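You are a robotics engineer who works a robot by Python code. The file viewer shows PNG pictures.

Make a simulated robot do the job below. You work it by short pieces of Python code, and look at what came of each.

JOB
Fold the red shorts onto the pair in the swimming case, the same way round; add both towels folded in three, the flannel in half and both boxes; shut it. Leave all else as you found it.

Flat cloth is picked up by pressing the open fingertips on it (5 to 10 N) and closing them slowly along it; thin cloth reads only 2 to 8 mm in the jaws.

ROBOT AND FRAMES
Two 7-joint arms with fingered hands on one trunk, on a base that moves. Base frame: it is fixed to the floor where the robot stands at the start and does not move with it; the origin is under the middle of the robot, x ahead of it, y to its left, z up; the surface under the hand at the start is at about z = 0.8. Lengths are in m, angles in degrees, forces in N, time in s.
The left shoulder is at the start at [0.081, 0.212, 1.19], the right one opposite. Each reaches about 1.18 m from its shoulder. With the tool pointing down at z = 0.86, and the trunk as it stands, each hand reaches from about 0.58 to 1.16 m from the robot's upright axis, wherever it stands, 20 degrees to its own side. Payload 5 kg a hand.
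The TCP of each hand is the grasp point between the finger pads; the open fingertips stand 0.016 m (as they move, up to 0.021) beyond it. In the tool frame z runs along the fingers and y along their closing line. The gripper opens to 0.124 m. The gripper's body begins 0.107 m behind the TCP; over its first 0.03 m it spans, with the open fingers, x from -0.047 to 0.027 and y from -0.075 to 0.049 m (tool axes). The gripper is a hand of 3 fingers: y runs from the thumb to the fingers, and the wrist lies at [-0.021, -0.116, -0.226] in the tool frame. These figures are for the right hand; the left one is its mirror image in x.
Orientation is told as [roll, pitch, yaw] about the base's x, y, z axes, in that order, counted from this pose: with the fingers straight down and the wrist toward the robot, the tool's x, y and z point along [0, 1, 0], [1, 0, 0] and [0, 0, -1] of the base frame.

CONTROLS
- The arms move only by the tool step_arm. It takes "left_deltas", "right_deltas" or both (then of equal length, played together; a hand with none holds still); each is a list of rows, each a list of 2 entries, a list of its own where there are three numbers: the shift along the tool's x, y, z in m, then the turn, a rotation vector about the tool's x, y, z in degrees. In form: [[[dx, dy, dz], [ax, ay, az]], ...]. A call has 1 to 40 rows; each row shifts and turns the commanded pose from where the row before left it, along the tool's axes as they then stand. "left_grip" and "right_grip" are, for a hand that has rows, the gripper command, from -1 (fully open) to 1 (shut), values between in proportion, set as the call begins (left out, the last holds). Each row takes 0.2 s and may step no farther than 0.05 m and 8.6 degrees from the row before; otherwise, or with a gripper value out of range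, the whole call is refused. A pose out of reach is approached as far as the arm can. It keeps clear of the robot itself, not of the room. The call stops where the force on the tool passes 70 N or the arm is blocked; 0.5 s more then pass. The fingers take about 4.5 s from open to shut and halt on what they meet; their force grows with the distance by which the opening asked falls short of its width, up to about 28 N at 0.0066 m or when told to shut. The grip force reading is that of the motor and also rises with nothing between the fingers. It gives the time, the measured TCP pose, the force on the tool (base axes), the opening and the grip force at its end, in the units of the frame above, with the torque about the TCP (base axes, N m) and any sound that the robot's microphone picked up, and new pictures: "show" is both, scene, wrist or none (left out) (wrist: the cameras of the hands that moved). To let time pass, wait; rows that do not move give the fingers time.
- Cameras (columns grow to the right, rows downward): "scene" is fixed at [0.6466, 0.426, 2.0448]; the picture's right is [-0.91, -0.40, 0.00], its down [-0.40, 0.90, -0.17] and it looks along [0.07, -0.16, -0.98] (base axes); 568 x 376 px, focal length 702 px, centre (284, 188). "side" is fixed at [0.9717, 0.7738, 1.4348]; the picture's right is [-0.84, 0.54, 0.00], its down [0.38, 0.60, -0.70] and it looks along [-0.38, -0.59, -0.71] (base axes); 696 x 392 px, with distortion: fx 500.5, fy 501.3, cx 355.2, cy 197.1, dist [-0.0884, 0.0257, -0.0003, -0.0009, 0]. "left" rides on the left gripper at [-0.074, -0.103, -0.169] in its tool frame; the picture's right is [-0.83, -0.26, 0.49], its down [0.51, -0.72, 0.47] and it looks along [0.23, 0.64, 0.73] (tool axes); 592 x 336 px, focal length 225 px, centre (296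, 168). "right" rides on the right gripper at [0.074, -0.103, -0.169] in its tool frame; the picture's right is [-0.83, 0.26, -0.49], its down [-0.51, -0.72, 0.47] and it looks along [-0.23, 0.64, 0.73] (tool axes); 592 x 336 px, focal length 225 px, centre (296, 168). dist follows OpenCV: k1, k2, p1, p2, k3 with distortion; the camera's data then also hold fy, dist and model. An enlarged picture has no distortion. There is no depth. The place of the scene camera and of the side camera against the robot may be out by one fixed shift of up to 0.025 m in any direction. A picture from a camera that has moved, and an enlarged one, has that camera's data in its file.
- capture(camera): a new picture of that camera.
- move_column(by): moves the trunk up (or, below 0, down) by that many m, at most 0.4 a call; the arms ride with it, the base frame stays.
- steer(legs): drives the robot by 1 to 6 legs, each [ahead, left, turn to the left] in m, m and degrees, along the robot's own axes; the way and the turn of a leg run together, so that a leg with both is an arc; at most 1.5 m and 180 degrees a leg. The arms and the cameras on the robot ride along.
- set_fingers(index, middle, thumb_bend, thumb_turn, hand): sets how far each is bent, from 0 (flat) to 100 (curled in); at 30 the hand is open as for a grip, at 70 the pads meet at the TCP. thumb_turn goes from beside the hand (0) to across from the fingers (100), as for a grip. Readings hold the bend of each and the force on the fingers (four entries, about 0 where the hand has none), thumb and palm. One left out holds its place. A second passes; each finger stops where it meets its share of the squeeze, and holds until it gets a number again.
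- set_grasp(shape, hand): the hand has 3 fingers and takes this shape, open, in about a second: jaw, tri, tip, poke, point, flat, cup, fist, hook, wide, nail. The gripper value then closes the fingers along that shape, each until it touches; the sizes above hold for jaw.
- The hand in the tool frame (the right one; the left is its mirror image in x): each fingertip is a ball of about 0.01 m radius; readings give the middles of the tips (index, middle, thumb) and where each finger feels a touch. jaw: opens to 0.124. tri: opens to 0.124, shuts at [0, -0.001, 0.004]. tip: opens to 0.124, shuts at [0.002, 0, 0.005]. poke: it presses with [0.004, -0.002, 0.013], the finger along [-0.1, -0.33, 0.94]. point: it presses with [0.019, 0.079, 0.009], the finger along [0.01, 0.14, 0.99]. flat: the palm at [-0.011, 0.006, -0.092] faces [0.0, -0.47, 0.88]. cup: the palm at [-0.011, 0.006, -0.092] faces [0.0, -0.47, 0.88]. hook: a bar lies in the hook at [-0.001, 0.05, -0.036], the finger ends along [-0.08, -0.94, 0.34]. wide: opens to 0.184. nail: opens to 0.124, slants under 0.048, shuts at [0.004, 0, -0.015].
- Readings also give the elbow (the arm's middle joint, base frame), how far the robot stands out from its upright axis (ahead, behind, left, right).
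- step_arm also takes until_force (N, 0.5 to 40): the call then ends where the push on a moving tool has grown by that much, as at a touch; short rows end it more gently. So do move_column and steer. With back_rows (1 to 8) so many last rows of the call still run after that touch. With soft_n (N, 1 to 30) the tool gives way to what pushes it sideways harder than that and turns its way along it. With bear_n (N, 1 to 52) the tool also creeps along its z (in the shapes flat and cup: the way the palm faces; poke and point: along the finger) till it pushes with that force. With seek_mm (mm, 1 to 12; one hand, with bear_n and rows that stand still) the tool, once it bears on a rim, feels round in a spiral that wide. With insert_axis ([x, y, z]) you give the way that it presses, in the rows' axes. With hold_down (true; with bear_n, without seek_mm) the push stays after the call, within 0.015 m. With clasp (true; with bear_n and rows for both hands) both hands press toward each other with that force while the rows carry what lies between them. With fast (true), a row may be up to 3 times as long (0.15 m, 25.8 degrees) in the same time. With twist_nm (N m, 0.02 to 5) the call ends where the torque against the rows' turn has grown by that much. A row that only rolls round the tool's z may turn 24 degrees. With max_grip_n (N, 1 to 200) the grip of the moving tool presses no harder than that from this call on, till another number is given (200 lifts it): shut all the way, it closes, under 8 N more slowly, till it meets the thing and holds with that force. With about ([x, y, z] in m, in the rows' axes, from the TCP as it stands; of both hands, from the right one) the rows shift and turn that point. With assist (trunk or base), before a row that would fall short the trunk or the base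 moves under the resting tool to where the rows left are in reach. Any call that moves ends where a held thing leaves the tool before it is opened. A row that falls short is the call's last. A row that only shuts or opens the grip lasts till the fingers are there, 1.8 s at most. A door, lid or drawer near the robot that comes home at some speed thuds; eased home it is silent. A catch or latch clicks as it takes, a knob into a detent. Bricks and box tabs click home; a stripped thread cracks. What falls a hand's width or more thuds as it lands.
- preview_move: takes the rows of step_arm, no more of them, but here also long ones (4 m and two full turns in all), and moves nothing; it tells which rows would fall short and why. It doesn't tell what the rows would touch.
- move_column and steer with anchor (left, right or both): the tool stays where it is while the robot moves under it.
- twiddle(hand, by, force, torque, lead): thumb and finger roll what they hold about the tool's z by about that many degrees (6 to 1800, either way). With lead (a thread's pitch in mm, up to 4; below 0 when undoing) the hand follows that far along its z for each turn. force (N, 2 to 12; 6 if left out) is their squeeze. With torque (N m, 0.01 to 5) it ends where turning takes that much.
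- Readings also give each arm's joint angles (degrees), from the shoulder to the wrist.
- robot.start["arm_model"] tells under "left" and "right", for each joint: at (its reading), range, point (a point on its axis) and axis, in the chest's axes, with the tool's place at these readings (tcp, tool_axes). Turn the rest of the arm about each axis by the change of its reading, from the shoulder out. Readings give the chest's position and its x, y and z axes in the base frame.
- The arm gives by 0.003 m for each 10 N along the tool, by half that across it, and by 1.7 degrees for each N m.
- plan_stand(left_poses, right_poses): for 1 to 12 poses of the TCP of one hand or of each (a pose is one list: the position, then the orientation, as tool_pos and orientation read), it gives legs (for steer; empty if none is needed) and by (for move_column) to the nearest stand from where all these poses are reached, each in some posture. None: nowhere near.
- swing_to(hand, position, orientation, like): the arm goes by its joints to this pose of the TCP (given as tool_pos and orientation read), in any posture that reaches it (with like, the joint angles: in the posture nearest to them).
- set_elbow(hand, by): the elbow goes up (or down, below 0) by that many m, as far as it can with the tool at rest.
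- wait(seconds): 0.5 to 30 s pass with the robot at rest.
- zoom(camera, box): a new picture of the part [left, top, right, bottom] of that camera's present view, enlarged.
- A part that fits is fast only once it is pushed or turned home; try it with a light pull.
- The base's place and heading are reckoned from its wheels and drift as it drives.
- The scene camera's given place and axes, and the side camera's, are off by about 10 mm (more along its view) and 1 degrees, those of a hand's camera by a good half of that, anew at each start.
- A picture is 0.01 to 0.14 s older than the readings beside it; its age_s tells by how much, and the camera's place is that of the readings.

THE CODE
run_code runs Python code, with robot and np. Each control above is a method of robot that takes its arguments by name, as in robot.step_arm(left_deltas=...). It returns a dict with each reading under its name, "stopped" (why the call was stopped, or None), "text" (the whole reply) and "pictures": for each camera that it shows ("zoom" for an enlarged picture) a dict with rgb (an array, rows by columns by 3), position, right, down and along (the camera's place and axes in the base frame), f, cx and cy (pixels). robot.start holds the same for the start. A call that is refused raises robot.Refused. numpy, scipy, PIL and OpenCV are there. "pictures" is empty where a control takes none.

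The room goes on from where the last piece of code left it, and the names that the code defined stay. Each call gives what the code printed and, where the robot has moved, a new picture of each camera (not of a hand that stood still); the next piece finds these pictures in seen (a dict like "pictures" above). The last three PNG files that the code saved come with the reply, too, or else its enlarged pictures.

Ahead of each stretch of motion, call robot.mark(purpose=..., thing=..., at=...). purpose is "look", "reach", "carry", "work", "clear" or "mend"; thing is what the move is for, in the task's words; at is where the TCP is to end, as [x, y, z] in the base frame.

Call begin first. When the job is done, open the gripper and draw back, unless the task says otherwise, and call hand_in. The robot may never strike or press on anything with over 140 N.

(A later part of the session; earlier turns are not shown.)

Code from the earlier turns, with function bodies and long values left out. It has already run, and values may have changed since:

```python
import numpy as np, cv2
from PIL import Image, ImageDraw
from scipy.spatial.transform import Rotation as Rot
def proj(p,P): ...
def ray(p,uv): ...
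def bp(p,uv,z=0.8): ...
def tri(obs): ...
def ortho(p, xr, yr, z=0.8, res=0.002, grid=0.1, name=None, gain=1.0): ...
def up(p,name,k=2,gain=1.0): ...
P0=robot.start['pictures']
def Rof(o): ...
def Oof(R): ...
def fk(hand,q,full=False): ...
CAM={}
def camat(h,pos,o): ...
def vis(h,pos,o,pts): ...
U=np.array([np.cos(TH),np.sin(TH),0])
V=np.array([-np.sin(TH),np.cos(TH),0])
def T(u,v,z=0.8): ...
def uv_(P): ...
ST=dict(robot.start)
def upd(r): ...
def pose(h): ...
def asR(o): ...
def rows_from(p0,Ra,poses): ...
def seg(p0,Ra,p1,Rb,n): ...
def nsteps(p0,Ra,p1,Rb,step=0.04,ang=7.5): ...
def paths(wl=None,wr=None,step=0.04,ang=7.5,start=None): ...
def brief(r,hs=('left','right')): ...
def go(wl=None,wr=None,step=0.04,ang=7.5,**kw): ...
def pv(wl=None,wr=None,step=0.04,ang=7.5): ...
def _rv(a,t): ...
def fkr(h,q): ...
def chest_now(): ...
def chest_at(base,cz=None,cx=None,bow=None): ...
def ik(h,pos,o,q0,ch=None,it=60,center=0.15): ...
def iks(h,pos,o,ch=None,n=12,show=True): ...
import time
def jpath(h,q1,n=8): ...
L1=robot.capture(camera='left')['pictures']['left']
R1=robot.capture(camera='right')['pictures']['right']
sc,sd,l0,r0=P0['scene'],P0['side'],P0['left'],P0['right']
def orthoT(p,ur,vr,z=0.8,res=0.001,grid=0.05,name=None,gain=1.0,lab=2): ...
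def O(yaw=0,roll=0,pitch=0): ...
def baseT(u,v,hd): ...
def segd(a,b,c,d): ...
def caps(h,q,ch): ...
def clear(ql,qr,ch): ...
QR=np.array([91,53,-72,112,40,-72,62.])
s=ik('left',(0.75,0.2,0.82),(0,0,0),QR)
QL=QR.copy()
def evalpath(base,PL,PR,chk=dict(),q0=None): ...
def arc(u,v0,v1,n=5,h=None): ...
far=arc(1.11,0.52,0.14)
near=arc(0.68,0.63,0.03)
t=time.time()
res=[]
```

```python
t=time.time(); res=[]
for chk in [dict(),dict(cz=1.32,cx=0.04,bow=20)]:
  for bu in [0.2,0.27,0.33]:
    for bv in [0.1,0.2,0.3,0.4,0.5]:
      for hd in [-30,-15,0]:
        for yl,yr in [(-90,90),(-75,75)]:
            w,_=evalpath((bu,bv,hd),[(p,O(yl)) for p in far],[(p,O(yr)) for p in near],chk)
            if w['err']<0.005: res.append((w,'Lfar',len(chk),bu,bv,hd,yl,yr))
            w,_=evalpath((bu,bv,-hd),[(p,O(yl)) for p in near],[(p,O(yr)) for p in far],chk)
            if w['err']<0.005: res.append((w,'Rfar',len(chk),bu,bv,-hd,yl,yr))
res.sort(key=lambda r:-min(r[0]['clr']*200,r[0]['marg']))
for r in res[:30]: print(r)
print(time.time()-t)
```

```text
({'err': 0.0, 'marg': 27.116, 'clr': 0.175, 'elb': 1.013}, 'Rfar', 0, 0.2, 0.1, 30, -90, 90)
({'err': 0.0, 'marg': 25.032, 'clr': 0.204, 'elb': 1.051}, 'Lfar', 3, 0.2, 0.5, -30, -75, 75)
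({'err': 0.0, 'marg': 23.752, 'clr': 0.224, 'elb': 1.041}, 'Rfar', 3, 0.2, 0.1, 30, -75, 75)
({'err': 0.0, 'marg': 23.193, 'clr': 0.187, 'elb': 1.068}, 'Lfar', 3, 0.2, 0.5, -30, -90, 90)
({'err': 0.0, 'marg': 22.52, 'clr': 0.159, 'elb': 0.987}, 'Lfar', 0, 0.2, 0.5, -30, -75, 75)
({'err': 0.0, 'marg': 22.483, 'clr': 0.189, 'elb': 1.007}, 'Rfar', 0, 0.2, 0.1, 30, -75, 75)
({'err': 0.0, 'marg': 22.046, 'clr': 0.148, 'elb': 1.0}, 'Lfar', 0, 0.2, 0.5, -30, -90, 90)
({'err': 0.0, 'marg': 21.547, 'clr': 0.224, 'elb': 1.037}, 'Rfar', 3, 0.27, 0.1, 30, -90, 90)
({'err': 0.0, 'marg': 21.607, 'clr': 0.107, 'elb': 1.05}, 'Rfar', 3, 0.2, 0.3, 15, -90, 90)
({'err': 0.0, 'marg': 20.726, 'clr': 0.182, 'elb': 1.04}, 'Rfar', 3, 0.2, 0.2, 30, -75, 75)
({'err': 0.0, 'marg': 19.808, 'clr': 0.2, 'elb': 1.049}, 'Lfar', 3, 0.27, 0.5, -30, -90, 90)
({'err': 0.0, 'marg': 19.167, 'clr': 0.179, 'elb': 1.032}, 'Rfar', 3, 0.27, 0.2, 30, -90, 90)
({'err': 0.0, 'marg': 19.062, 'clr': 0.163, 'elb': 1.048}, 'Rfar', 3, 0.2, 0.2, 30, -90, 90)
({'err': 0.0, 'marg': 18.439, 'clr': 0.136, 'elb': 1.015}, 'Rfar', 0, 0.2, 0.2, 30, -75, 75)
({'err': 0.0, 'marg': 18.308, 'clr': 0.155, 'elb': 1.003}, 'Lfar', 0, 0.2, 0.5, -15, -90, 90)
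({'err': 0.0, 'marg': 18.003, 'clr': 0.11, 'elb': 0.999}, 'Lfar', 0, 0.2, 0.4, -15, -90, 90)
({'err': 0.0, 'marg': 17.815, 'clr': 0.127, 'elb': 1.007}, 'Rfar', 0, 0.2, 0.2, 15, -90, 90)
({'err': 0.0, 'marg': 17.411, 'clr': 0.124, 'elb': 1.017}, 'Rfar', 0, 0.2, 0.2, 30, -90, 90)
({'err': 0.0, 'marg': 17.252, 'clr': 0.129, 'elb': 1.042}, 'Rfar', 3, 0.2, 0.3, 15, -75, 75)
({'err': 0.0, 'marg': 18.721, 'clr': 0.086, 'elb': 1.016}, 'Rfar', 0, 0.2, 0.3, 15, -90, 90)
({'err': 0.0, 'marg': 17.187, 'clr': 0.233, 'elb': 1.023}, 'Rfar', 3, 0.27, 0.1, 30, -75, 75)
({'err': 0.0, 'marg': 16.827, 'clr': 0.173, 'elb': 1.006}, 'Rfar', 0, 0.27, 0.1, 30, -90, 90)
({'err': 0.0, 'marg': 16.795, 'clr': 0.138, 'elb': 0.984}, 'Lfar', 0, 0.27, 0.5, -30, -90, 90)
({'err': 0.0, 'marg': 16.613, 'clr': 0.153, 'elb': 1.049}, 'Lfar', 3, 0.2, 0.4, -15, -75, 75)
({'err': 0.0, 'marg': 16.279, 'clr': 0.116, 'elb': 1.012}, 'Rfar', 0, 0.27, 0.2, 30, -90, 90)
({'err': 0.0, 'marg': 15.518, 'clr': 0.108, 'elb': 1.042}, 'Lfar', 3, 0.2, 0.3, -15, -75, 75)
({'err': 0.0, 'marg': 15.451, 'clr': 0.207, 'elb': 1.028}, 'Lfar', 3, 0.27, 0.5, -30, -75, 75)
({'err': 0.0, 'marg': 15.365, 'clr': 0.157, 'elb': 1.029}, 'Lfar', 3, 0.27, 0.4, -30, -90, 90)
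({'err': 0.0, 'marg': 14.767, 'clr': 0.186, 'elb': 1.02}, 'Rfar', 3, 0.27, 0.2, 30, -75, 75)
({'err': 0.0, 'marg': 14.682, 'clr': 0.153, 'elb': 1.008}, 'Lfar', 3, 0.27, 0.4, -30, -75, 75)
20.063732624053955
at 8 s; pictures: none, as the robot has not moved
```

```python
def leg_to(u,v,hd):
    x,y,h=ST['robot x, y, heading']; X,Y,H=baseT(u,v,hd); th=np.radians(H-h); c,s=np.cos(np.radians(h)),np.sin(np.radians(h))
    d=np.array([c*(X-x)+s*(Y-y),-s*(X-x)+c*(Y-y)])
    if abs(th)>1e-3:
        Vm=np.array([[np.sin(th),-(1-np.cos(th))],[1-np.cos(th),np.sin(th)]])/th; d=np.linalg.solve(Vm,d)
    return [float(d[0]),float(d[1]),float(H-h)]
def base_uv():
    x,y,h=ST['robot x, y, heading']; return np.round(np.r_[uv_([x,y,0]),h-9.5],3)
robot.mark(purpose='reach',thing='red shorts',at=[float(x) for x in T(1.11,0.52,0.82)])
r=upd(robot.move_column(by=0.1)); brief(r); print(r['chest axes'],r['trunk travel left (down, up)'])
lg=leg_to(0.2,0.12,30); print(lg)
r=upd(robot.steer(legs=[lg])); brief(r); print(base_uv(), r['stands out'])
```

```text
t 10.3 stopped: None
  left [0.4711, 0.7201, 1.319] uv [0.583 0.632] [25.1, -10.0, 49.8] F [0.2, -0.1, 0.0] w 0.1237 g 0.0 elb [0.069, 0.6911, 1.2929] q [-19.8, 86.7, 72.0, 115.7, 42.5, -114.8, 40.6]
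  right [0.701, -0.2801, 1.2483] uv [ 0.645 -0.392] [0.0, -9.9, -20.0] F [0.4, 0.1, 0.1] w 0.1237 g 0.1 elb [0.3683, -0.5621, 1.1959] q [89.1, 49.7, -40.0, 120.8, 42.7, -110.2, 60.6]
  base [-0.001, 0.0016, 0.1] chest [0.0382, -0.0001, 1.3032]
[[0.929, -0.0001, -0.37], [0.0001, 1.0, -0.0001], [0.37, 0.0001, 0.929]] [-0.485, 0.079]
[0.22300008174105165, 0.08206910399479221, 39.4]
t 13.1 stopped: None
  left [0.0596, 1.0037, 1.3192] uv [0.224 0.98 ] [25.0, -10.1, 90.5] F [-0.2, -0.1, 0.0] w 0.1237 g 0.0 elb [-0.226, 0.719, 1.2933] q [-19.8, 86.7, 72.0, 115.7, 42.5, -114.8, 40.6]
  right [0.8858, 0.3954, 1.2495] uv [0.939 0.244] [-0.1, -10.1, 20.7] F [0.1, 0.0, 0.2] w 0.1237 g 0.0 elb [0.8179, -0.0349, 1.197] q [89.2, 49.8, -40.1, 120.8, 42.7, -110.3, 60.6]
  base [0.1748, 0.1529, 40.5] chest [0.2009, 0.1758, 1.3031]
[ 0.198  0.122 31.   ] [0.78, 0.26, 0.81, 0.66]
at 13 s; pictures: scene, right, left, side
```

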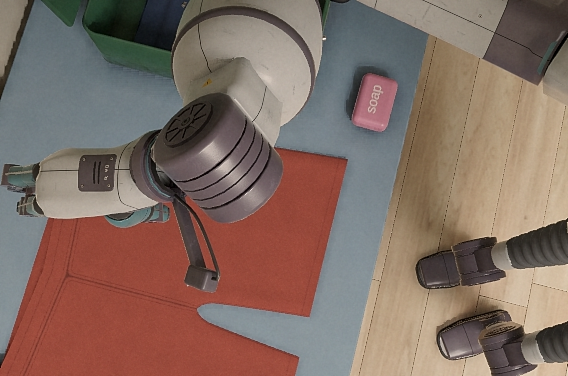

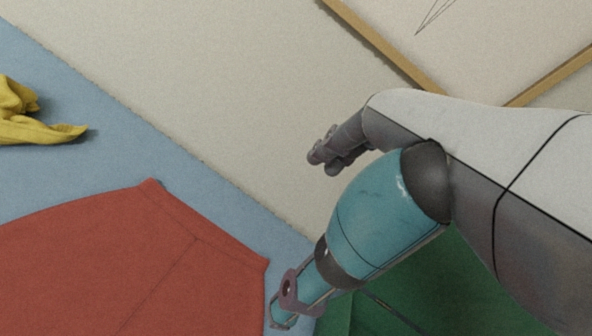

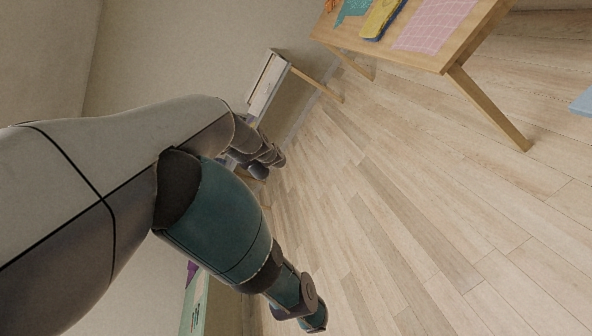

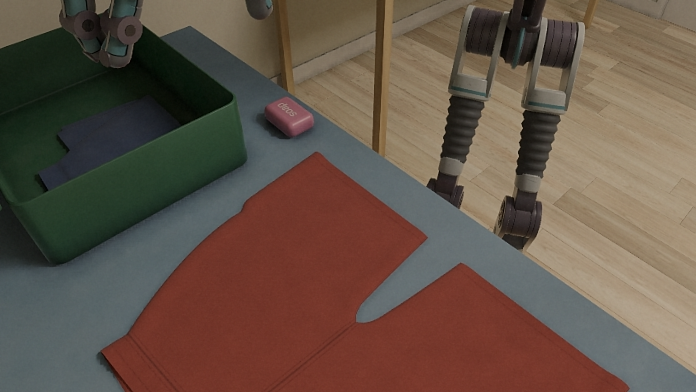

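```python
R2=seen['right']; SC2=seen['scene']; SD2=seen['side']
for n,p in [('waistL',(151,177.5)),('waistR',(269.5,261))]: print(n,uv_(bp(R2,p,0.803)))
print('L1 hemL',uv_(bp(L1,(489.5,233.5),0.803)))
print('l0',[uv_(bp(l0,p,0.803)) for p in [(478,2.5),(357,104.5),(329,128),(308,11.5),(222,87)]])
print('sd',[uv_(bp(sd,p,0.803)) for p in [(318,152),(427.5,237.5),(461.5,263),(629,387),(101.5,352)]])
print('sc',[uv_(bp(sc,p,0.803)) for p in [(347,159.5),(309.5,316.5),(299,357),(66,155.5)]])
print('r0',uv_(bp(r0,(202,181.5),0.803)))
def simpath(h,wps,q0=None,center=0.0,pr=True):
    q=np.array(ST[h+'_joint angles']) if q0 is None else q0; cur=pose(h); out=[]
    for p,o in wps:
        tg=(np.array(p),asR(o) if o is not None else cur[1])
        for pp,RR in seg(*cur,*tg,nsteps(*cur,*tg)):
            s=ik(h,pp,RR,q,it=15,center=center); q=s['q']
        cur=tg; out.append(s)
        if pr: print('  ',h,np.round(q),'err %.3f marg %.0f'%(s['err'],s['marg']),'elb',np.round(uv_(s['elbow']),2),round(s['elbow'][2],2))
    return out
simpath('right',[(T(1.11,0.50,0.92),O(90))]+[(p,O(90)) for p in far],center=0.1);
sL=ik('left',T(0.68,0.62,0.92),O(-90),QL); print(sL)
jpath('left',sL['q'])
simpath('left',[(T(0.68,0.62,0.92),O(-90))]+[(p,O(-90)) for p in near],center=0.1);
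pv(wl=[(T(0.68,0.62,0.92),O(-90))],wr=[(T(1.11,0.50,0.92),O(90))])
```

```text
waistL [1.13460481 0.53298538]
waistR [1.14591747 0.13209818]
L1 hemL [0.64736759 0.63902891]
l0 [array([0.6651594 , 0.00322985]), array([0.65981668, 0.28986948]), array([0.65869823, 0.36216734]), array([1.16050888, 0.1357444 ]), array([1.18107568, 0.53407377])]
sd [array([0.64316199, 0.00421131]), array([0.64547703, 0.29169988]), array([0.64439685, 0.36304972]), array([0.63763871, 0.64777026]), array([1.13375365, 0.13077116])]
sc [array([0.66455273, 0.02316761]), array([0.66274559, 0.31122052]), array([0.66368196, 0.3823572 ]), array([1.15950827, 0.14212154])]
r0 [ 0.66381738 -0.00296734]
   right [ 92.  18. -57.  37.  86. -65. -52.] err 0.000 marg 35 elb [0.8 0.1] 1.16
   right [ 93.   5. -53.   9.  88. -60. -70.] err 0.004 marg 7 elb [0.76 0.19] 1.17
   right [ 89.  23. -54.  44.  84. -67. -50.] err 0.000 marg 42 elb [0.8  0.06] 1.14
   right [ 85.  38. -51.  62.  88. -71. -47.] err 0.000 marg 44 elb [ 0.8  -0.08] 1.14
   right [ 76.  50. -48.  68.  94. -70. -54.] err 0.000 marg 45 elb [ 0.77 -0.18] 1.13
   right [ 69.  51. -46.  64.  96. -66. -63.] err 0.000 marg 49 elb [ 0.75 -0.2 ] 1.09
{'q': array([ 88.7041519 ,  44.95259571, -73.6863042 ,  87.77205257,
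       110.62898222, -83.56181618, -83.0014501 ]), 'err': np.float64(2.38206140753162e-16), 'marg': np.float64(31.43818381859243), 'elbow': array([0.1289368 , 0.80656375, 1.16285315]), 'wrist': array([0.57022711, 0.84132929, 1.14552684])}
    [0.06  1.004 1.319] [ 25. -10.  91.] elb [-0.23  0.72  1.29]
    [0.046 1.002 1.223] [28.  8. 77.] elb [-0.24  0.71  1.25]
    [0.068 0.989 1.126] [22. 23. 58.] elb [-0.23  0.71  1.2 ]
    [0.126 0.964 1.039] [ 8. 30. 32.] elb [-0.2   0.72  1.15]
    [0.212 0.927 0.974] [-5. 27.  4.] elb [-0.15  0.73  1.11]
    [0.314 0.879 0.933] [-11.  18. -21.] elb [-0.09  0.75  1.09]
    [0.415 0.824 0.916] [-11.   9. -43.] elb [-0.01  0.77  1.09]
    [0.502 0.768 0.914] [ -6.   2. -63.] elb [0.06 0.79 1.12]
    [0.568 0.724 0.92 ] [  0.  -0. -80.] elb [0.13 0.81 1.16]
   left [-60. 138.  59.  88. 139. -63. -98.] err 0.000 marg 6 elb [0.3  0.78] 1.33
   left [ -66.  142.   54.   81.  142.  -59. -106.] err 0.009 marg 0 elb [0.33 0.77] 1.29
   left [-56. 139.  60.  97. 138. -59. -88.] err 0.000 marg 8 elb [0.31 0.77] 1.36
   left [-57. 147.  71. 111. 127. -50. -59.] err 0.034 marg 0 elb [0.37 0.74] 1.37
   left [-66. 147.  79. 116.  99. -45. -26.] err 0.306 marg 0 elb [0.37 0.75] 1.31
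   left [-66. 147.  68. 115.  78. -34. -10.] err 0.506 marg 0 elb [0.37 0.75] 1.3
24 rows: every row is in reach
left fingertips at the last pose, as now bent (base frame): [[0.571, 0.651, 0.916], [0.596, 0.654, 0.915], [0.556, 0.793, 0.919]]
right fingertips at the last pose, as now bent (base frame): [[0.992, 0.744, 0.916], [1.016, 0.749, 0.915], [1.024, 0.604, 0.918]]
at 13 s; pictures: scene, side
```

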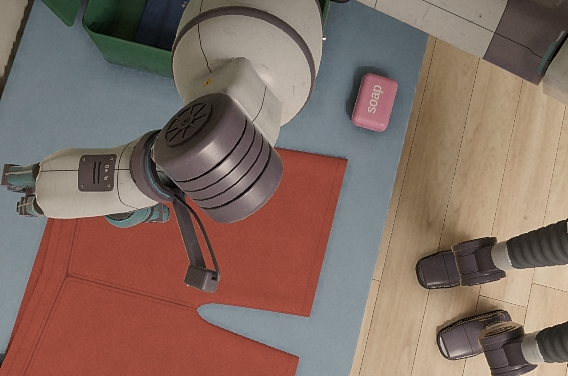

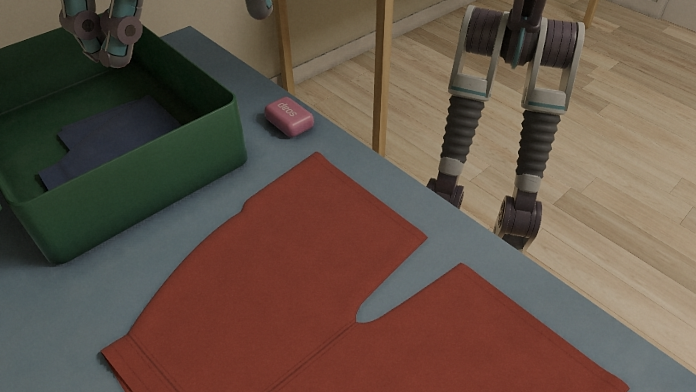

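```python
def gcmd(w): return float(np.clip(1-2*w/0.124,-1,1))
def fl(x): return [float(a) for a in x]
def swing(h,pos,R,like=None):
    s=ik(h,pos,R,QR if like is None else like); print('like',np.round(s['q']),'err',round(s['err'],4))
    r=upd(robot.swing_to(hand=h,position=fl(pos),orientation=fl(Oof(asR(R))),like=fl(s['q']))); brief(r,[h]); return r
simpath('right',[(T(1.11,0.50,0.92),O(72))]+[(p,O(72)) for p in far],center=0.1);
robot.mark(purpose='reach',thing='red shorts',at=fl(T(0.672,0.612,0.82)))
swing('left',T(0.66,0.62,0.98),O(-90))
r=go(wl=[(T(0.672,0.612,0.89),O(-90))],wr=[(T(1.112,0.503,0.89),O(72))],left_grip=gcmd(0.05),right_grip=gcmd(0.05))
print(r['left_fingertips'],r['right_fingertips'])
```

```text
right [ 90.  23. -60.  50.  75. -58. -23.] err 0.000 marg 46 elb [0.8  0.05] 1.14
   right [ 86.  16. -59.  37.  76. -51. -33.] err 0.000 marg 35 elb [0.78 0.1 ] 1.11
   right [ 87.  27. -59.  56.  75. -58. -23.] err 0.000 marg 50 elb [0.8  0.02] 1.13
   right [ 84.  43. -55.  71.  79. -62. -22.] err 0.000 marg 53 elb [ 0.8  -0.11] 1.14
   right [ 75.  54. -51.  77.  86. -60. -30.] err 0.000 marg 55 elb [ 0.76 -0.22] 1.13
   right [ 67.  55. -50.  72.  90. -54. -40.] err 0.000 marg 61 elb [ 0.74 -0.24] 1.11
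like [ 93.  48. -73.  93. 114. -85. -79.] err 0.0
t 20.1 stopped: None
  left [0.5489, 0.7199, 0.9801] uv [0.66  0.619] [-0.1, -0.3, -80.5] F [-0.2, 0.0, -0.3] w 0.1237 g 0.1 elb [0.1099, 0.811, 1.1781] q [89.7, 47.5, -69.4, 92.4, 112.2, -87.4, -78.9]
  base [0.1748, 0.1529, 40.5] chest [0.2007, 0.1747, 1.3038]
t 23.7 stopped: None
  left [0.5611, 0.7162, 0.8894] uv [0.672 0.614] [0.3, 0.4, -80.5] F [0.1, -0.3, 0.0] w 0.0495 g 0.0 elb [0.122, 0.8001, 1.1421] q [84.8, 44.9, -71.8, 88.5, 107.7, -82.5, -83.5]
  right [1.0136, 0.6806, 0.8896] uv [1.112 0.504] [-0.2, 0.1, 81.6] F [-0.1, -0.1, 0.3] w 0.0502 g 0.1 elb [0.7621, 0.201, 1.118] q [86.1, 19.7, -51.8, 46.6, 68.9, -58.8, -27.1]
  base [0.1748, 0.1529, 40.5] chest [0.2006, 0.1746, 1.3036]
   ["left joints allow a turn about the tool's z of: [110.0, -220.0]", "right joints allow a turn about the tool's z of: [120.0, -20.0]"]
[[-0.0076, 0.0337, 0.0056], [0.0151, 0.0342, 0.005], [-0.0002, -0.036, 0.0035]] [[0.0075, 0.0336, 0.0044], [-0.0158, 0.0351, 0.0051], [0.0002, -0.0362, 0.0043]]
at 24 s; pictures: scene, right, left, side
```

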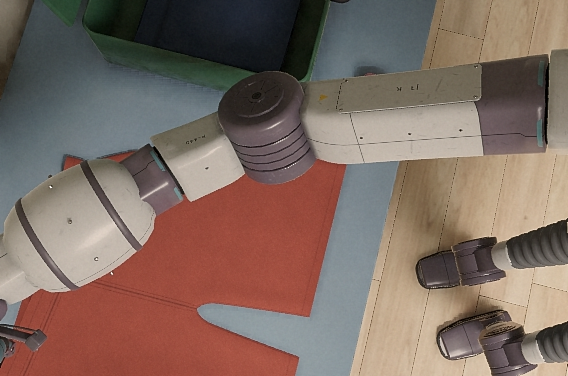

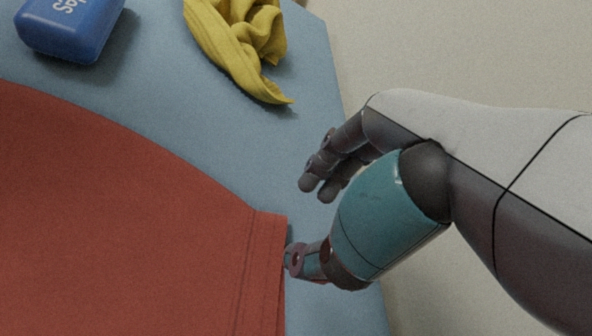

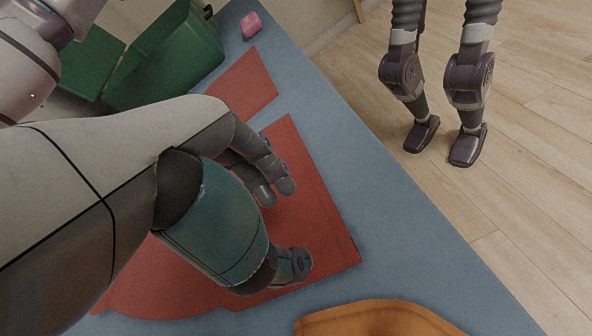

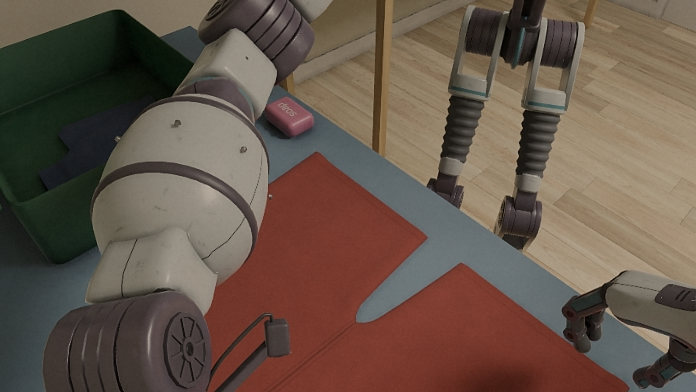

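```python
R3=seen['right']; L3=seen['left']; SD3=seen['side']
def tips(h):
    p,R=pose(h); return np.array([p+R@np.array(t) for t in ST[h+'_fingertips']])
def mark_pts(p,pts,name,k=2,gain=1.3):
    a=np.clip(p['rgb'].astype(float)*gain,0,255).astype(np.uint8); a=cv2.resize(a,None,fx=k,fy=k,interpolation=cv2.INTER_CUBIC)
    for q in np.atleast_2d(proj(p,np.array(pts))):
        if np.isfinite(q).all(): cv2.drawMarker(a,(int(q[0]*k),int(q[1]*k)),(0,255,0),cv2.MARKER_CROSS,10,1)
    Image.fromarray(a).save(name)
for z in (0.8,0.805): print('waistL',uv_(bp(R3,(287.5,216),z)),'hemL',uv_(bp(L3,(362.5,262),z)),'hemLin',uv_(bp(L3,(289,113),z)),'hemRin',uv_(bp(L3,(278.5,94),z)),'hemR',uv_(bp(L3,(254.5,44.5),z)))
print(tri([(R3,(287.5,216)),(R2,(151,177.5))]))
orthoT(R3,(0.95,1.25),(0.35,0.8),z=0.803,res=0.0005,name='a.png',gain=1.3);
orthoT(L3,(0.55,0.85),(0.3,0.75),z=0.803,res=0.0005,name='b.png',gain=1.5);
mark_pts(SD3,tips('left'),'c.png')
```

```text
waistL [1.14418146 0.53827686] hemL [0.64576638 0.6540979 ] hemLin [0.65547939 0.36339761] hemRin [0.6601846  0.28775673] hemR [ 0.66984376 -0.00906973]
waistL [1.14158828 0.53618409] hemL [0.64482186 0.65528921] hemLin [0.65434773 0.37019008] hemRin [0.65896228 0.29600664] hemR [0.66843533 0.00489938]
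(array([1.08617925, 0.7701005 , 0.69308886]), [0.0026, 0.0026])
at 24 s; pictures: a.png, b.png, c.png
```

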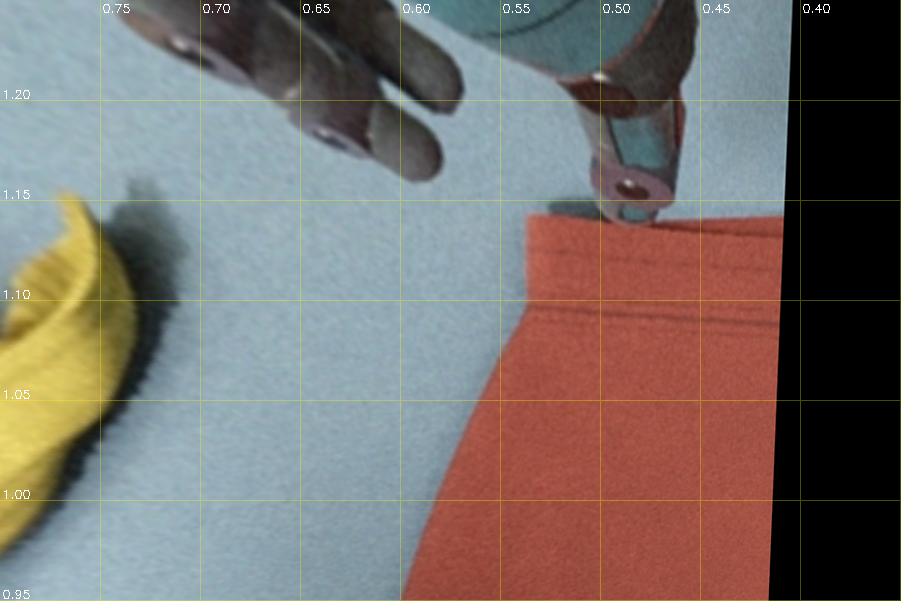

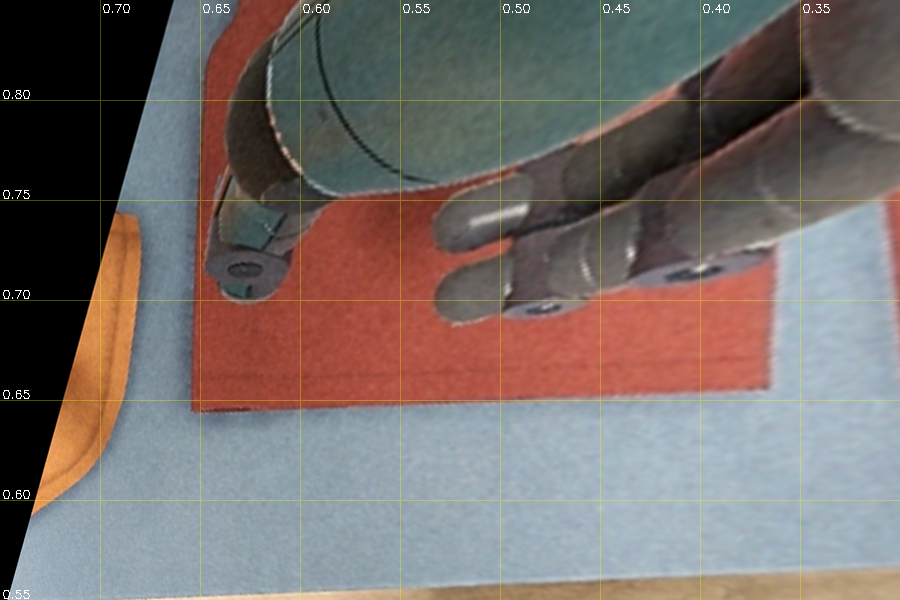

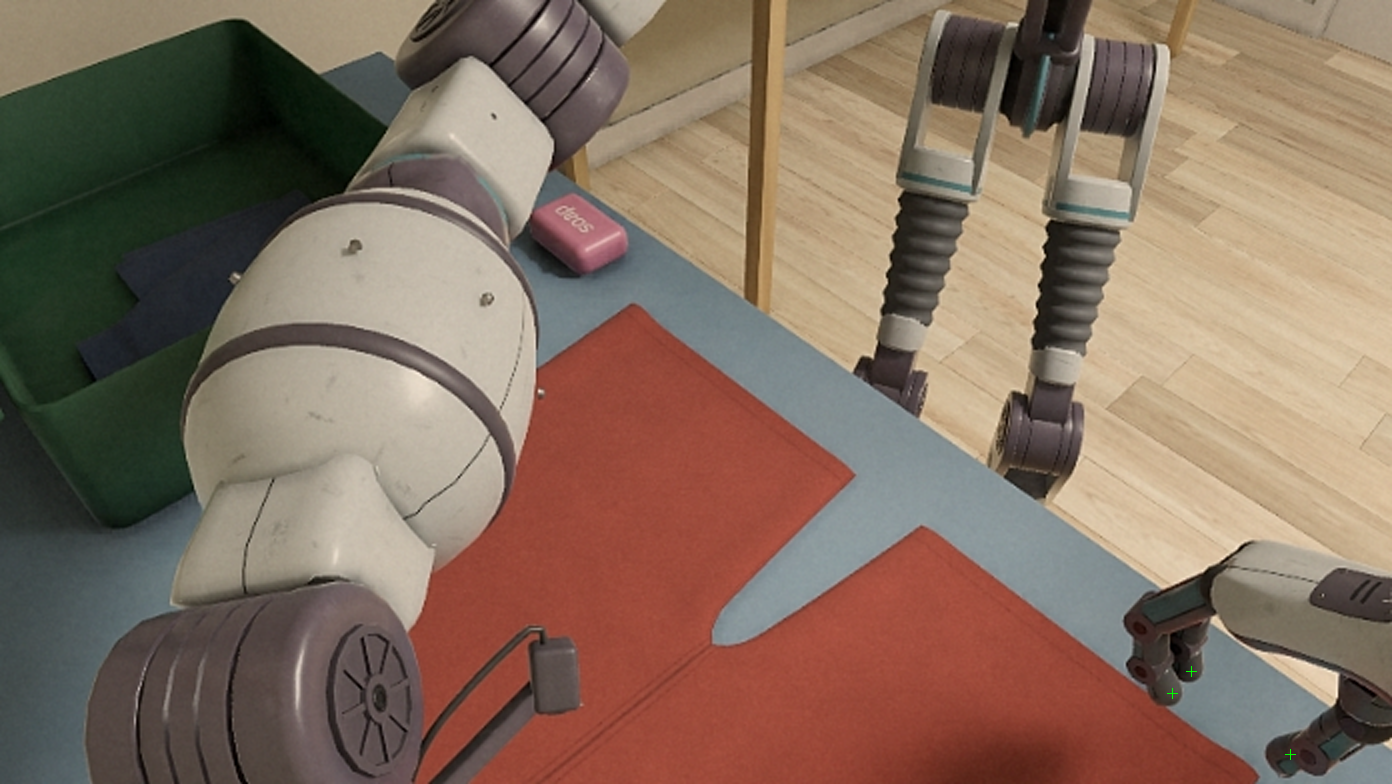

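```python
r=go(wl=[(T(0.672,0.616,0.835),O(-90)),(T(0.672,0.616,0.80),O(-90))],wr=[(T(1.108,0.499,0.835),O(72)),(T(1.108,0.499,0.80),O(72))],step=[0.03,0.004],until_force=3)
print(r['left_finger forces'],r['right_finger forces'],tips('left'),tips('right'))
```

```text
t 27.6 stopped: stopped in row 8 (right hand): the force on the tool changed by as much as was asked; the commanded pose now lies on the row's line, as far along as the tool got
  left [0.5611, 0.7184, 0.8184] uv [0.672 0.616] [-0.1, -0.3, -80.5] F [0.0, 0.0, 0.2] w 0.0502 g 0.0 elb [0.1291, 0.7881, 1.1129] q [80.9, 42.8, -73.3, 83.4, 106.2, -79.7, -88.6]
  right [1.0104, 0.6753, 0.8205] uv [1.108 0.499] [0.1, -0.2, 81.6] F [0.2, 0.3, 1.0] w 0.0508 g 0.0 elb [0.7489, 0.2061, 1.093] q [83.0, 18.1, -52.1, 42.0, 70.4, -53.8, -31.7]
  base [0.1749, 0.153, 40.5] chest [0.2007, 0.1748, 1.3034]
   ["left joints allow a turn about the tool's z of: [110.0, -230.0]", "right joints allow a turn about the tool's z of: [110.0, -20.0]", "stopped in row 8 (right hand): the force on the tool changed by as much as was asked; the commanded pose now lies on the row's line, as far along as the tool got"]
[0.0, 0.0, 0.0, 0.0, 0.1, 0.0] [0.1, 0.1, 0.1, 0.0, 0.1, 0.0] [[0.55916146 0.68387781 0.8129898 ]
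 [0.58209411 0.68619755 0.8135575 ]
 [0.55495811 0.7538537  0.81471191]] [[1.00788347 0.70965124 0.81623041]
 [1.03115177 0.70773415 0.81549498]
 [1.00520674 0.63948619 0.81707349]]
at 28 s; pictures: scene, right, left, side
```

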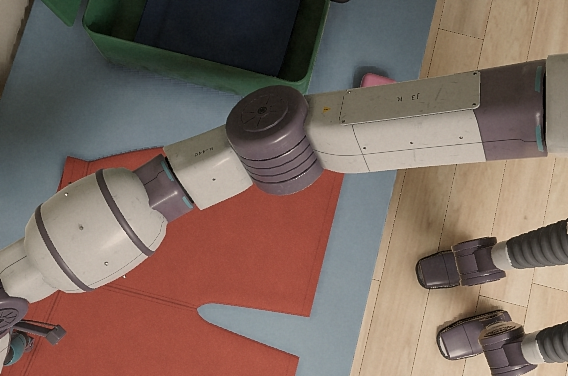

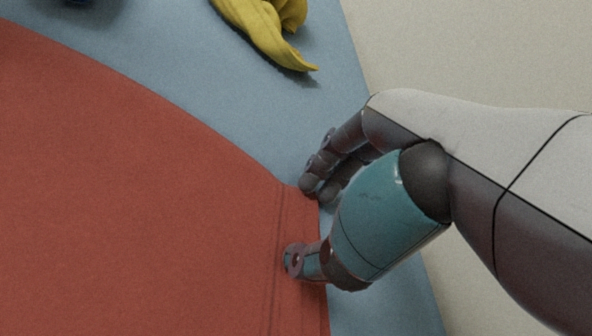

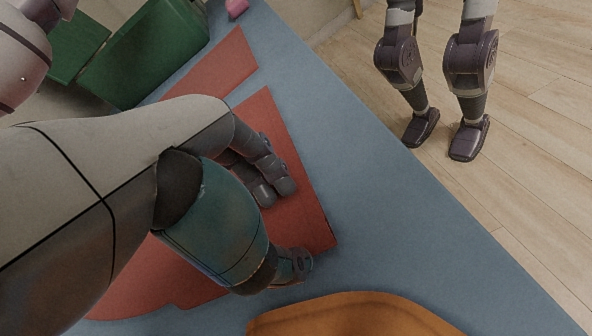

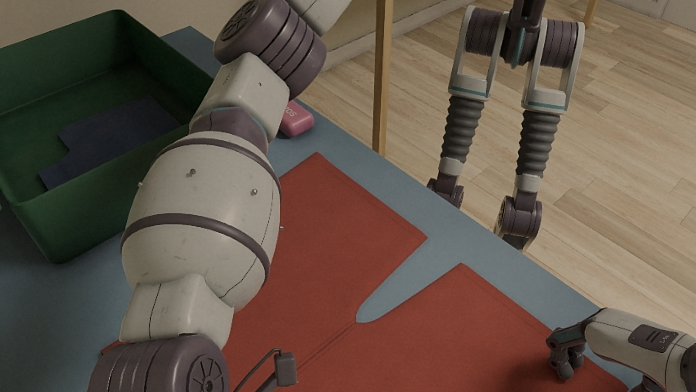

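```python
Z0=[[0,0,0],[0,0,0]]
def still(hs,n,**kw):
    r=upd(robot.step_arm(**{h+'_deltas':[Z0]*n for h in hs},**kw)); brief(r,hs)
    for h in hs: print('  ',h,'ff',r[h+'_finger forces'],'tipz',np.round(tips(h)[:,2],4))
    return r
def zoomto(cam,box,name,k=1.5,gain=1.4):
    p=robot.zoom(camera=cam,box=box)['pictures']['zoom']; up(p,name,k,gain); return p
robot.mark(purpose='work',thing='red shorts',at=fl(T(0.672,0.616,0.815)))
r=still(['left','right'],6,bear_n=7)
zoomto('right',[230,150,400,290],'a.png'); zoomto('left',[210,160,380,300],'b.png');
```

```text
t 29.1 stopped: None
  left [0.5616, 0.7183, 0.8178] uv [0.672 0.616] [0.1, -0.4, -80.5] F [1.5, 0.1, 6.2] w 0.0492 g 0.1 elb [0.129, 0.788, 1.112] q [80.7, 42.8, -73.2, 83.1, 106.2, -79.6, -88.8]
  right [1.0097, 0.6755, 0.8198] uv [1.107 0.5  ] [0.0, 0.0, 81.6] F [1.5, 0.3, 7.3] w 0.0502 g 0.1 elb [0.7479, 0.2088, 1.0931] q [83.1, 17.7, -52.1, 41.4, 70.3, -53.9, -32.0]
  base [0.1749, 0.1529, 40.5] chest [0.1997, 0.174, 1.3035]
   ["left joints allow a turn about the tool's z of: [110.0, -230.0]", "right joints allow a turn about the tool's z of: [110.0, -20.0]"]
   left ff [0.0, 0.0, 0.0, 0.0, 0.6, 0.1] tipz [0.8119 0.8131 0.814 ]
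   right ff [0.0, 0.0, 0.0, 0.0, 0.0, 0.0] tipz [0.8154 0.8147 0.8157]
at 29 s; pictures: scene, side, a.png, b.png
```

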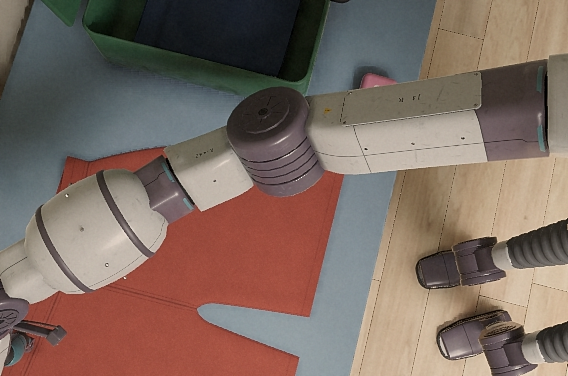

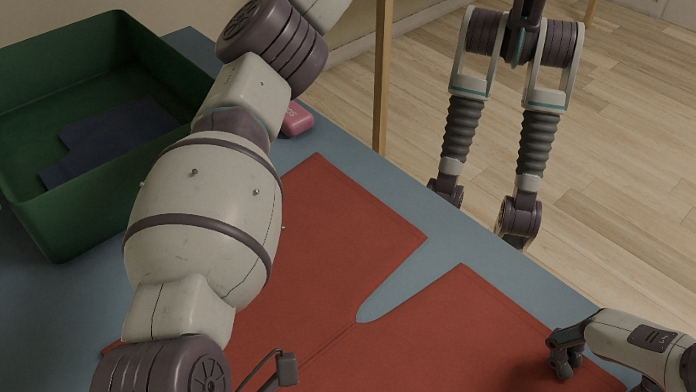

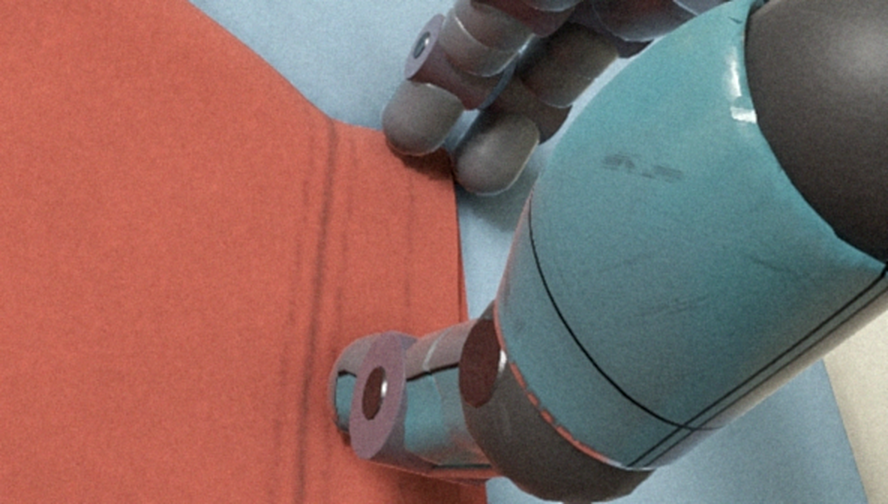

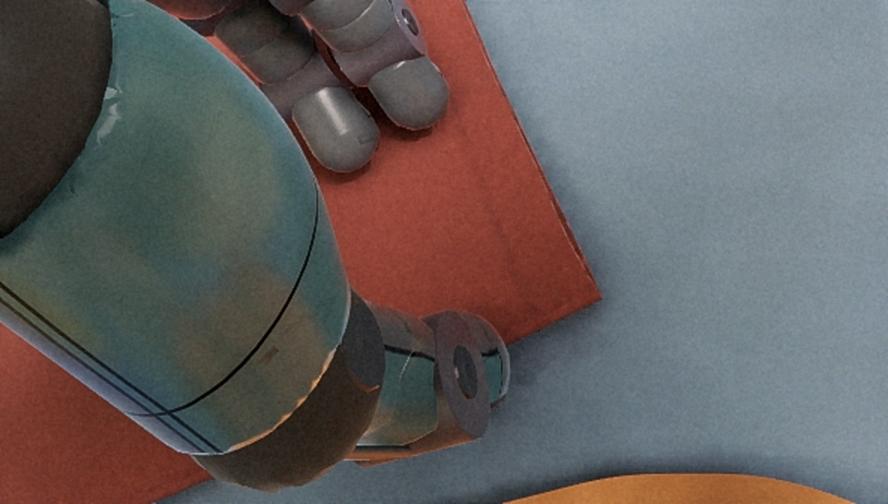

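```python
r=still(['left','right'],12,bear_n=7,left_grip=1,right_grip=1)
print(r['left_fingertips'],r['right_fingertips'])
zoomto('right',[230,150,400,290],'a.png'); zoomto('left',[210,160,380,300],'b.png');
```

```text
t 34.2 stopped: None
  left [0.5629, 0.7176, 0.8176] uv [0.674 0.615] [0.1, -0.3, -80.4] F [3.0, -1.8, 6.5] w 0.0 g 27.9 elb [0.1302, 0.7872, 1.1119] q [80.7, 42.6, -73.1, 83.0, 106.1, -79.6, -88.7]
  right [1.0095, 0.6747, 0.8193] uv [1.107 0.499] [0.3, 0.0, 81.5] F [-1.5, -1.2, 7.1] w 0.0 g 28.5 elb [0.748, 0.2081, 1.0928] q [83.0, 17.8, -52.0, 41.5, 70.3, -53.9, -31.8]
  base [0.1749, 0.1529, 40.5] chest [0.1997, 0.1736, 1.3035]
   ["left joints allow a turn about the tool's z of: [110.0, -230.0]", "right joints allow a turn about the tool's z of: [110.0, -20.0]"]
   left ff [0.1, 0.1, 0.0, 0.0, 0.0, 0.0] tipz [0.8124 0.8142 0.8145]
   right ff [0.0, 0.1, 0.0, 0.0, 0.0, 0.1] tipz [0.8149 0.8153 0.8161]
[[-0.0124, 0.0054, 0.0052], [0.0159, 0.0069, 0.0035], [-0.0009, -0.0097, 0.003]] [[0.008, 0.0006, 0.0044], [-0.0151, -0.0002, 0.0039], [0.0, -0.0211, 0.0032]]
at 34 s; pictures: scene, right, left, side, a.png, b.png
```

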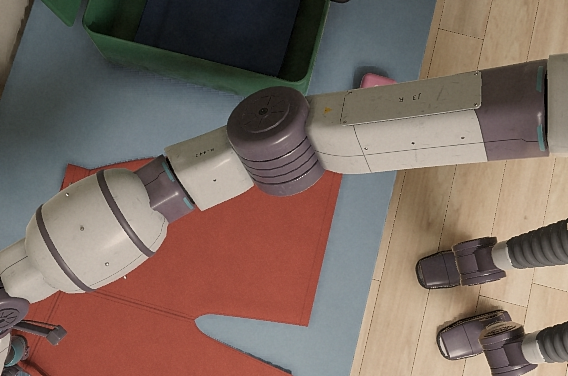

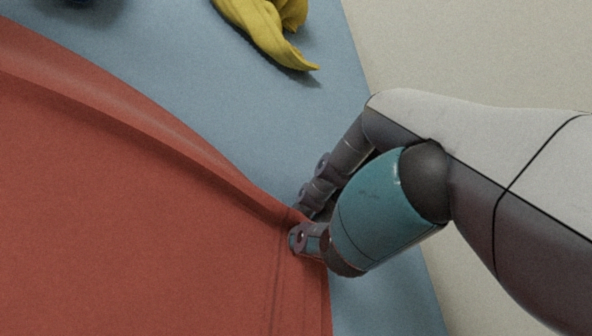

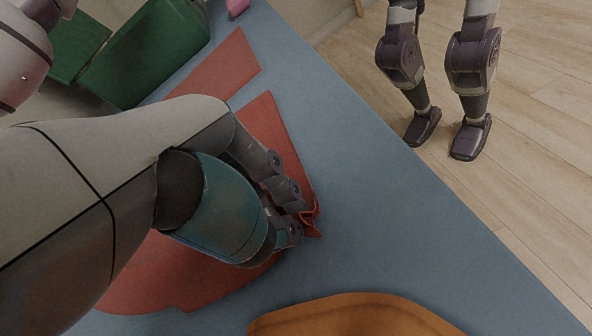

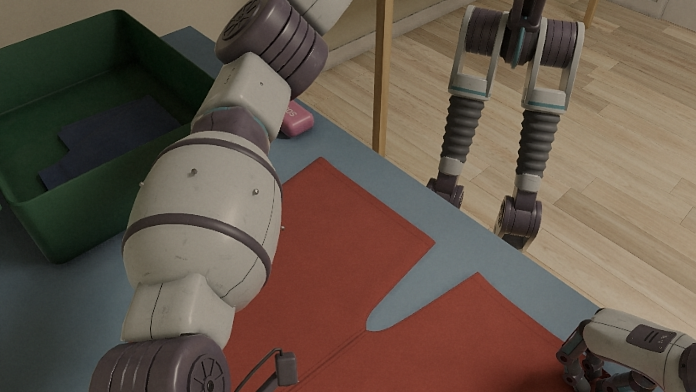

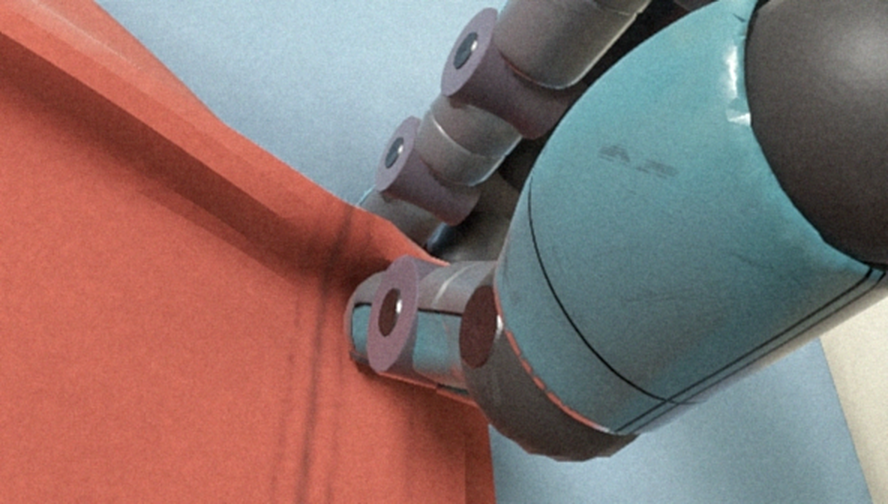

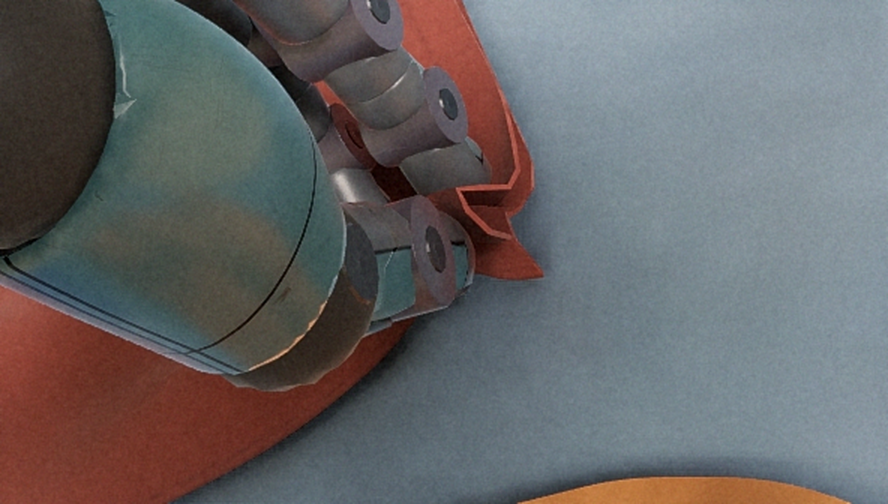

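```python
def caps(h,q,ch):
    Cp,Ca=ch; p,R,pts,_=fkr(h,np.radians(q)); w=lambda x:Cp+Ca@x
    cam=p+R@CAM[h]['position']; palm=p+R@np.array([0,-0.02,-0.11]); e,wr=pts[3],pts[5]
    return [(w(pts[1]),w(e),0.065),(w(e),w(wr),0.055),(w(e+(wr-e)*0.45),w(e+(wr-e)*0.65),0.085),(w(wr),w(palm),0.05),(w(palm),w(p),0.035),(w(cam),w(cam),0.025)]
def sim2(wl,wr,center=0.05):
    a=simpath('left',wl,center=center,pr=False); b=simpath('right',wr,center=center,pr=False)
    for x,y in zip(a,b): print('L',np.round(x['q']),'e%.3f m%.0f'%(x['err'],x['marg']),np.round(uv_(x['elbow']),2),round(x['elbow'][2],2),'| R',np.round(y['q']),'e%.3f m%.0f'%(y['err'],y['marg']),np.round(uv_(y['elbow']),2),round(y['elbow'][2],2),'clr %.3f'%clear(x['q'],y['q'],chest_now()))
def foldarc(a,b,h,ts,yaw,roll1=0,pw=1.0):
    a=np.array(a,float); b=np.array(b,float); out=[]
    for t in ts:
        s=(1-np.cos(np.pi*t))/2; s=0.5*s+0.5*t; p=a+(b-a)*s; p[2]+=h*np.sin(np.pi*t)**pw
        out.append((T(*p),O(yaw,roll1*t)))
    return out
ts=np.linspace(0,1,11)[1:]
WL=foldarc((0.674,0.615,0.818),(0.684,0.082,0.84),0.2,ts,-90,0); WR=foldarc((1.107,0.499,0.82),(1.113,0.215,0.84),0.105,ts,72,0)
Rx=lambda a: Rot.from_rotvec(U*np.radians(a)).as_matrix()
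Rv=lambda a: Rot.from_rotvec(V*np.radians(a)).as_matrix()
WL=[(p,Rx(35*t)@R) for (p,R),t in zip(WL,ts)]; WR=[(p,Rx(10*t)@R) for (p,R),t in zip(WR,ts)]
sim2(WL,WR); pv(WL,WR,step=0.03)
```

```text
L [ 85.  44. -73.  92. 104. -80. -79.] e0.000 m35 [0.26 0.76] 1.14 | R [ 83.  22. -52.  49.  70. -56. -28.] e0.000 m45 [0.78 0.05] 1.1 clr 0.293
L [ 89.  43. -74. 100. 102. -81. -68.] e0.000 m34 [0.28 0.77] 1.16 | R [ 82.  26. -51.  55.  71. -58. -26.] e0.000 m49 [0.79 0.01] 1.1 clr 0.293
L [ 94.  39. -75. 106. 100. -82. -58.] e0.000 m33 [0.31 0.76] 1.18 | R [ 81.  30. -49.  61.  72. -60. -25.] e0.000 m53 [ 0.79 -0.02] 1.1 clr 0.282
L [ 97.  34. -77. 110.  98. -83. -47.] e0.000 m32 [0.35 0.74] 1.2 | R [ 80.  34. -48.  65.  74. -61. -25.] e0.000 m54 [ 0.79 -0.06] 1.1 clr 0.268
L [101.  27. -80. 112.  95. -83. -37.] e0.000 m32 [0.4  0.72] 1.22 | R [ 78.  38. -46.  69.  76. -61. -26.] e0.000 m54 [ 0.79 -0.09] 1.1 clr 0.241
L [103.  20. -83. 113.  91. -83. -29.] e0.000 m31 [0.46 0.67] 1.23 | R [ 76.  42. -45.  71.  79. -60. -27.] e0.000 m55 [ 0.78 -0.12] 1.1 clr 0.210
L [103.  11. -88. 111.  87. -82. -22.] e0.000 m33 [0.5  0.62] 1.23 | R [ 73.  45. -43.  73.  82. -59. -30.] e0.000 m56 [ 0.77 -0.15] 1.09 clr 0.179
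L [102.   4. -93. 107.  83. -81. -17.] e0.000 m27 [0.54 0.57] 1.22 | R [ 69.  47. -41.  73.  84. -57. -34.] e0.000 m58 [ 0.76 -0.17] 1.08 clr 0.152
L [100.  -4. -98. 102.  78. -80. -14.] e0.000 m19 [0.56 0.51] 1.19 | R [ 66.  48. -40.  72.  87. -56. -38.] e0.000 m59 [ 0.75 -0.19] 1.07 clr 0.125
L [  96.   -9. -103.   96.   74.  -80.  -13.] e0.000 m14 [0.57 0.46] 1.16 | R [ 63.  48. -38.  70.  90. -54. -42.] e0.000 m61 [ 0.74 -0.2 ] 1.06 clr 0.095
30 rows: every row is in reach
left fingertips at the last pose, as now bent (base frame): [[0.648, 0.19, 0.827], [0.675, 0.194, 0.828], [0.657, 0.203, 0.838]]
right fingertips at the last pose, as now bent (base frame): [[1.055, 0.398, 0.832], [1.077, 0.394, 0.831], [1.059, 0.375, 0.829]]
at 34 s; pictures: scene, side
```

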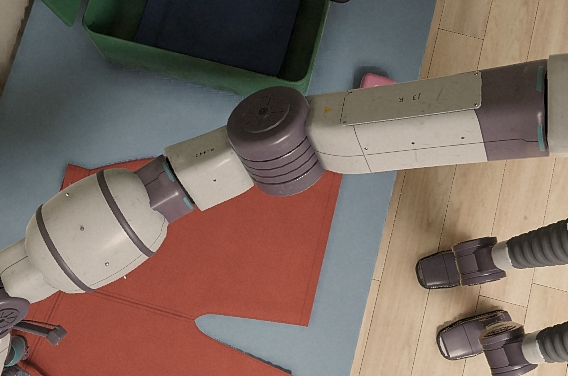

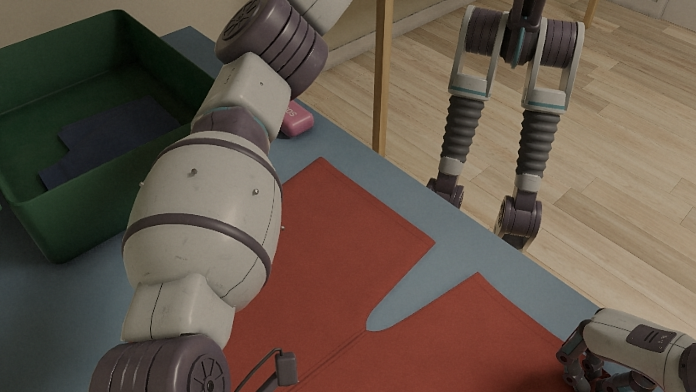

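```python
WR=foldarc((1.107,0.499,0.82),(1.113,0.215,0.84),0.105,ts,72,0)
robot.mark(purpose='work',thing='red shorts',at=fl(WL[-1][0]))
r=go(WL[:6],WR[:6],step=0.025)
```

```text
t 39.0 stopped: None
  left [0.6241, 0.3875, 1.0179] uv [0.679 0.279] [-0.1, 21.2, -80.6] F [0.7, 0.4, -0.6] w 0.0 g 28.2 elb [0.3409, 0.7371, 1.205] q [99.6, 19.1, -80.8, 112.9, 89.1, -85.3, -28.7]
  right [1.0439, 0.4979, 0.929] uv [1.112 0.319] [0.0, -0.1, 81.4] F [-1.0, -0.1, -0.4] w 0.0 g 28.0 elb [0.793, 0.02, 1.1062] q [78.0, 40.7, -46.9, 70.7, 74.7, -64.4, -24.9]
  base [0.1748, 0.1529, 40.5] chest [0.2005, 0.1746, 1.3034]
   ["left joints allow a turn about the tool's z of: [160.0, -180.0]", "right joints allow a turn about the tool's z of: [130.0, -70.0]"]
at 39 s; pictures: scene, right, left, side
```

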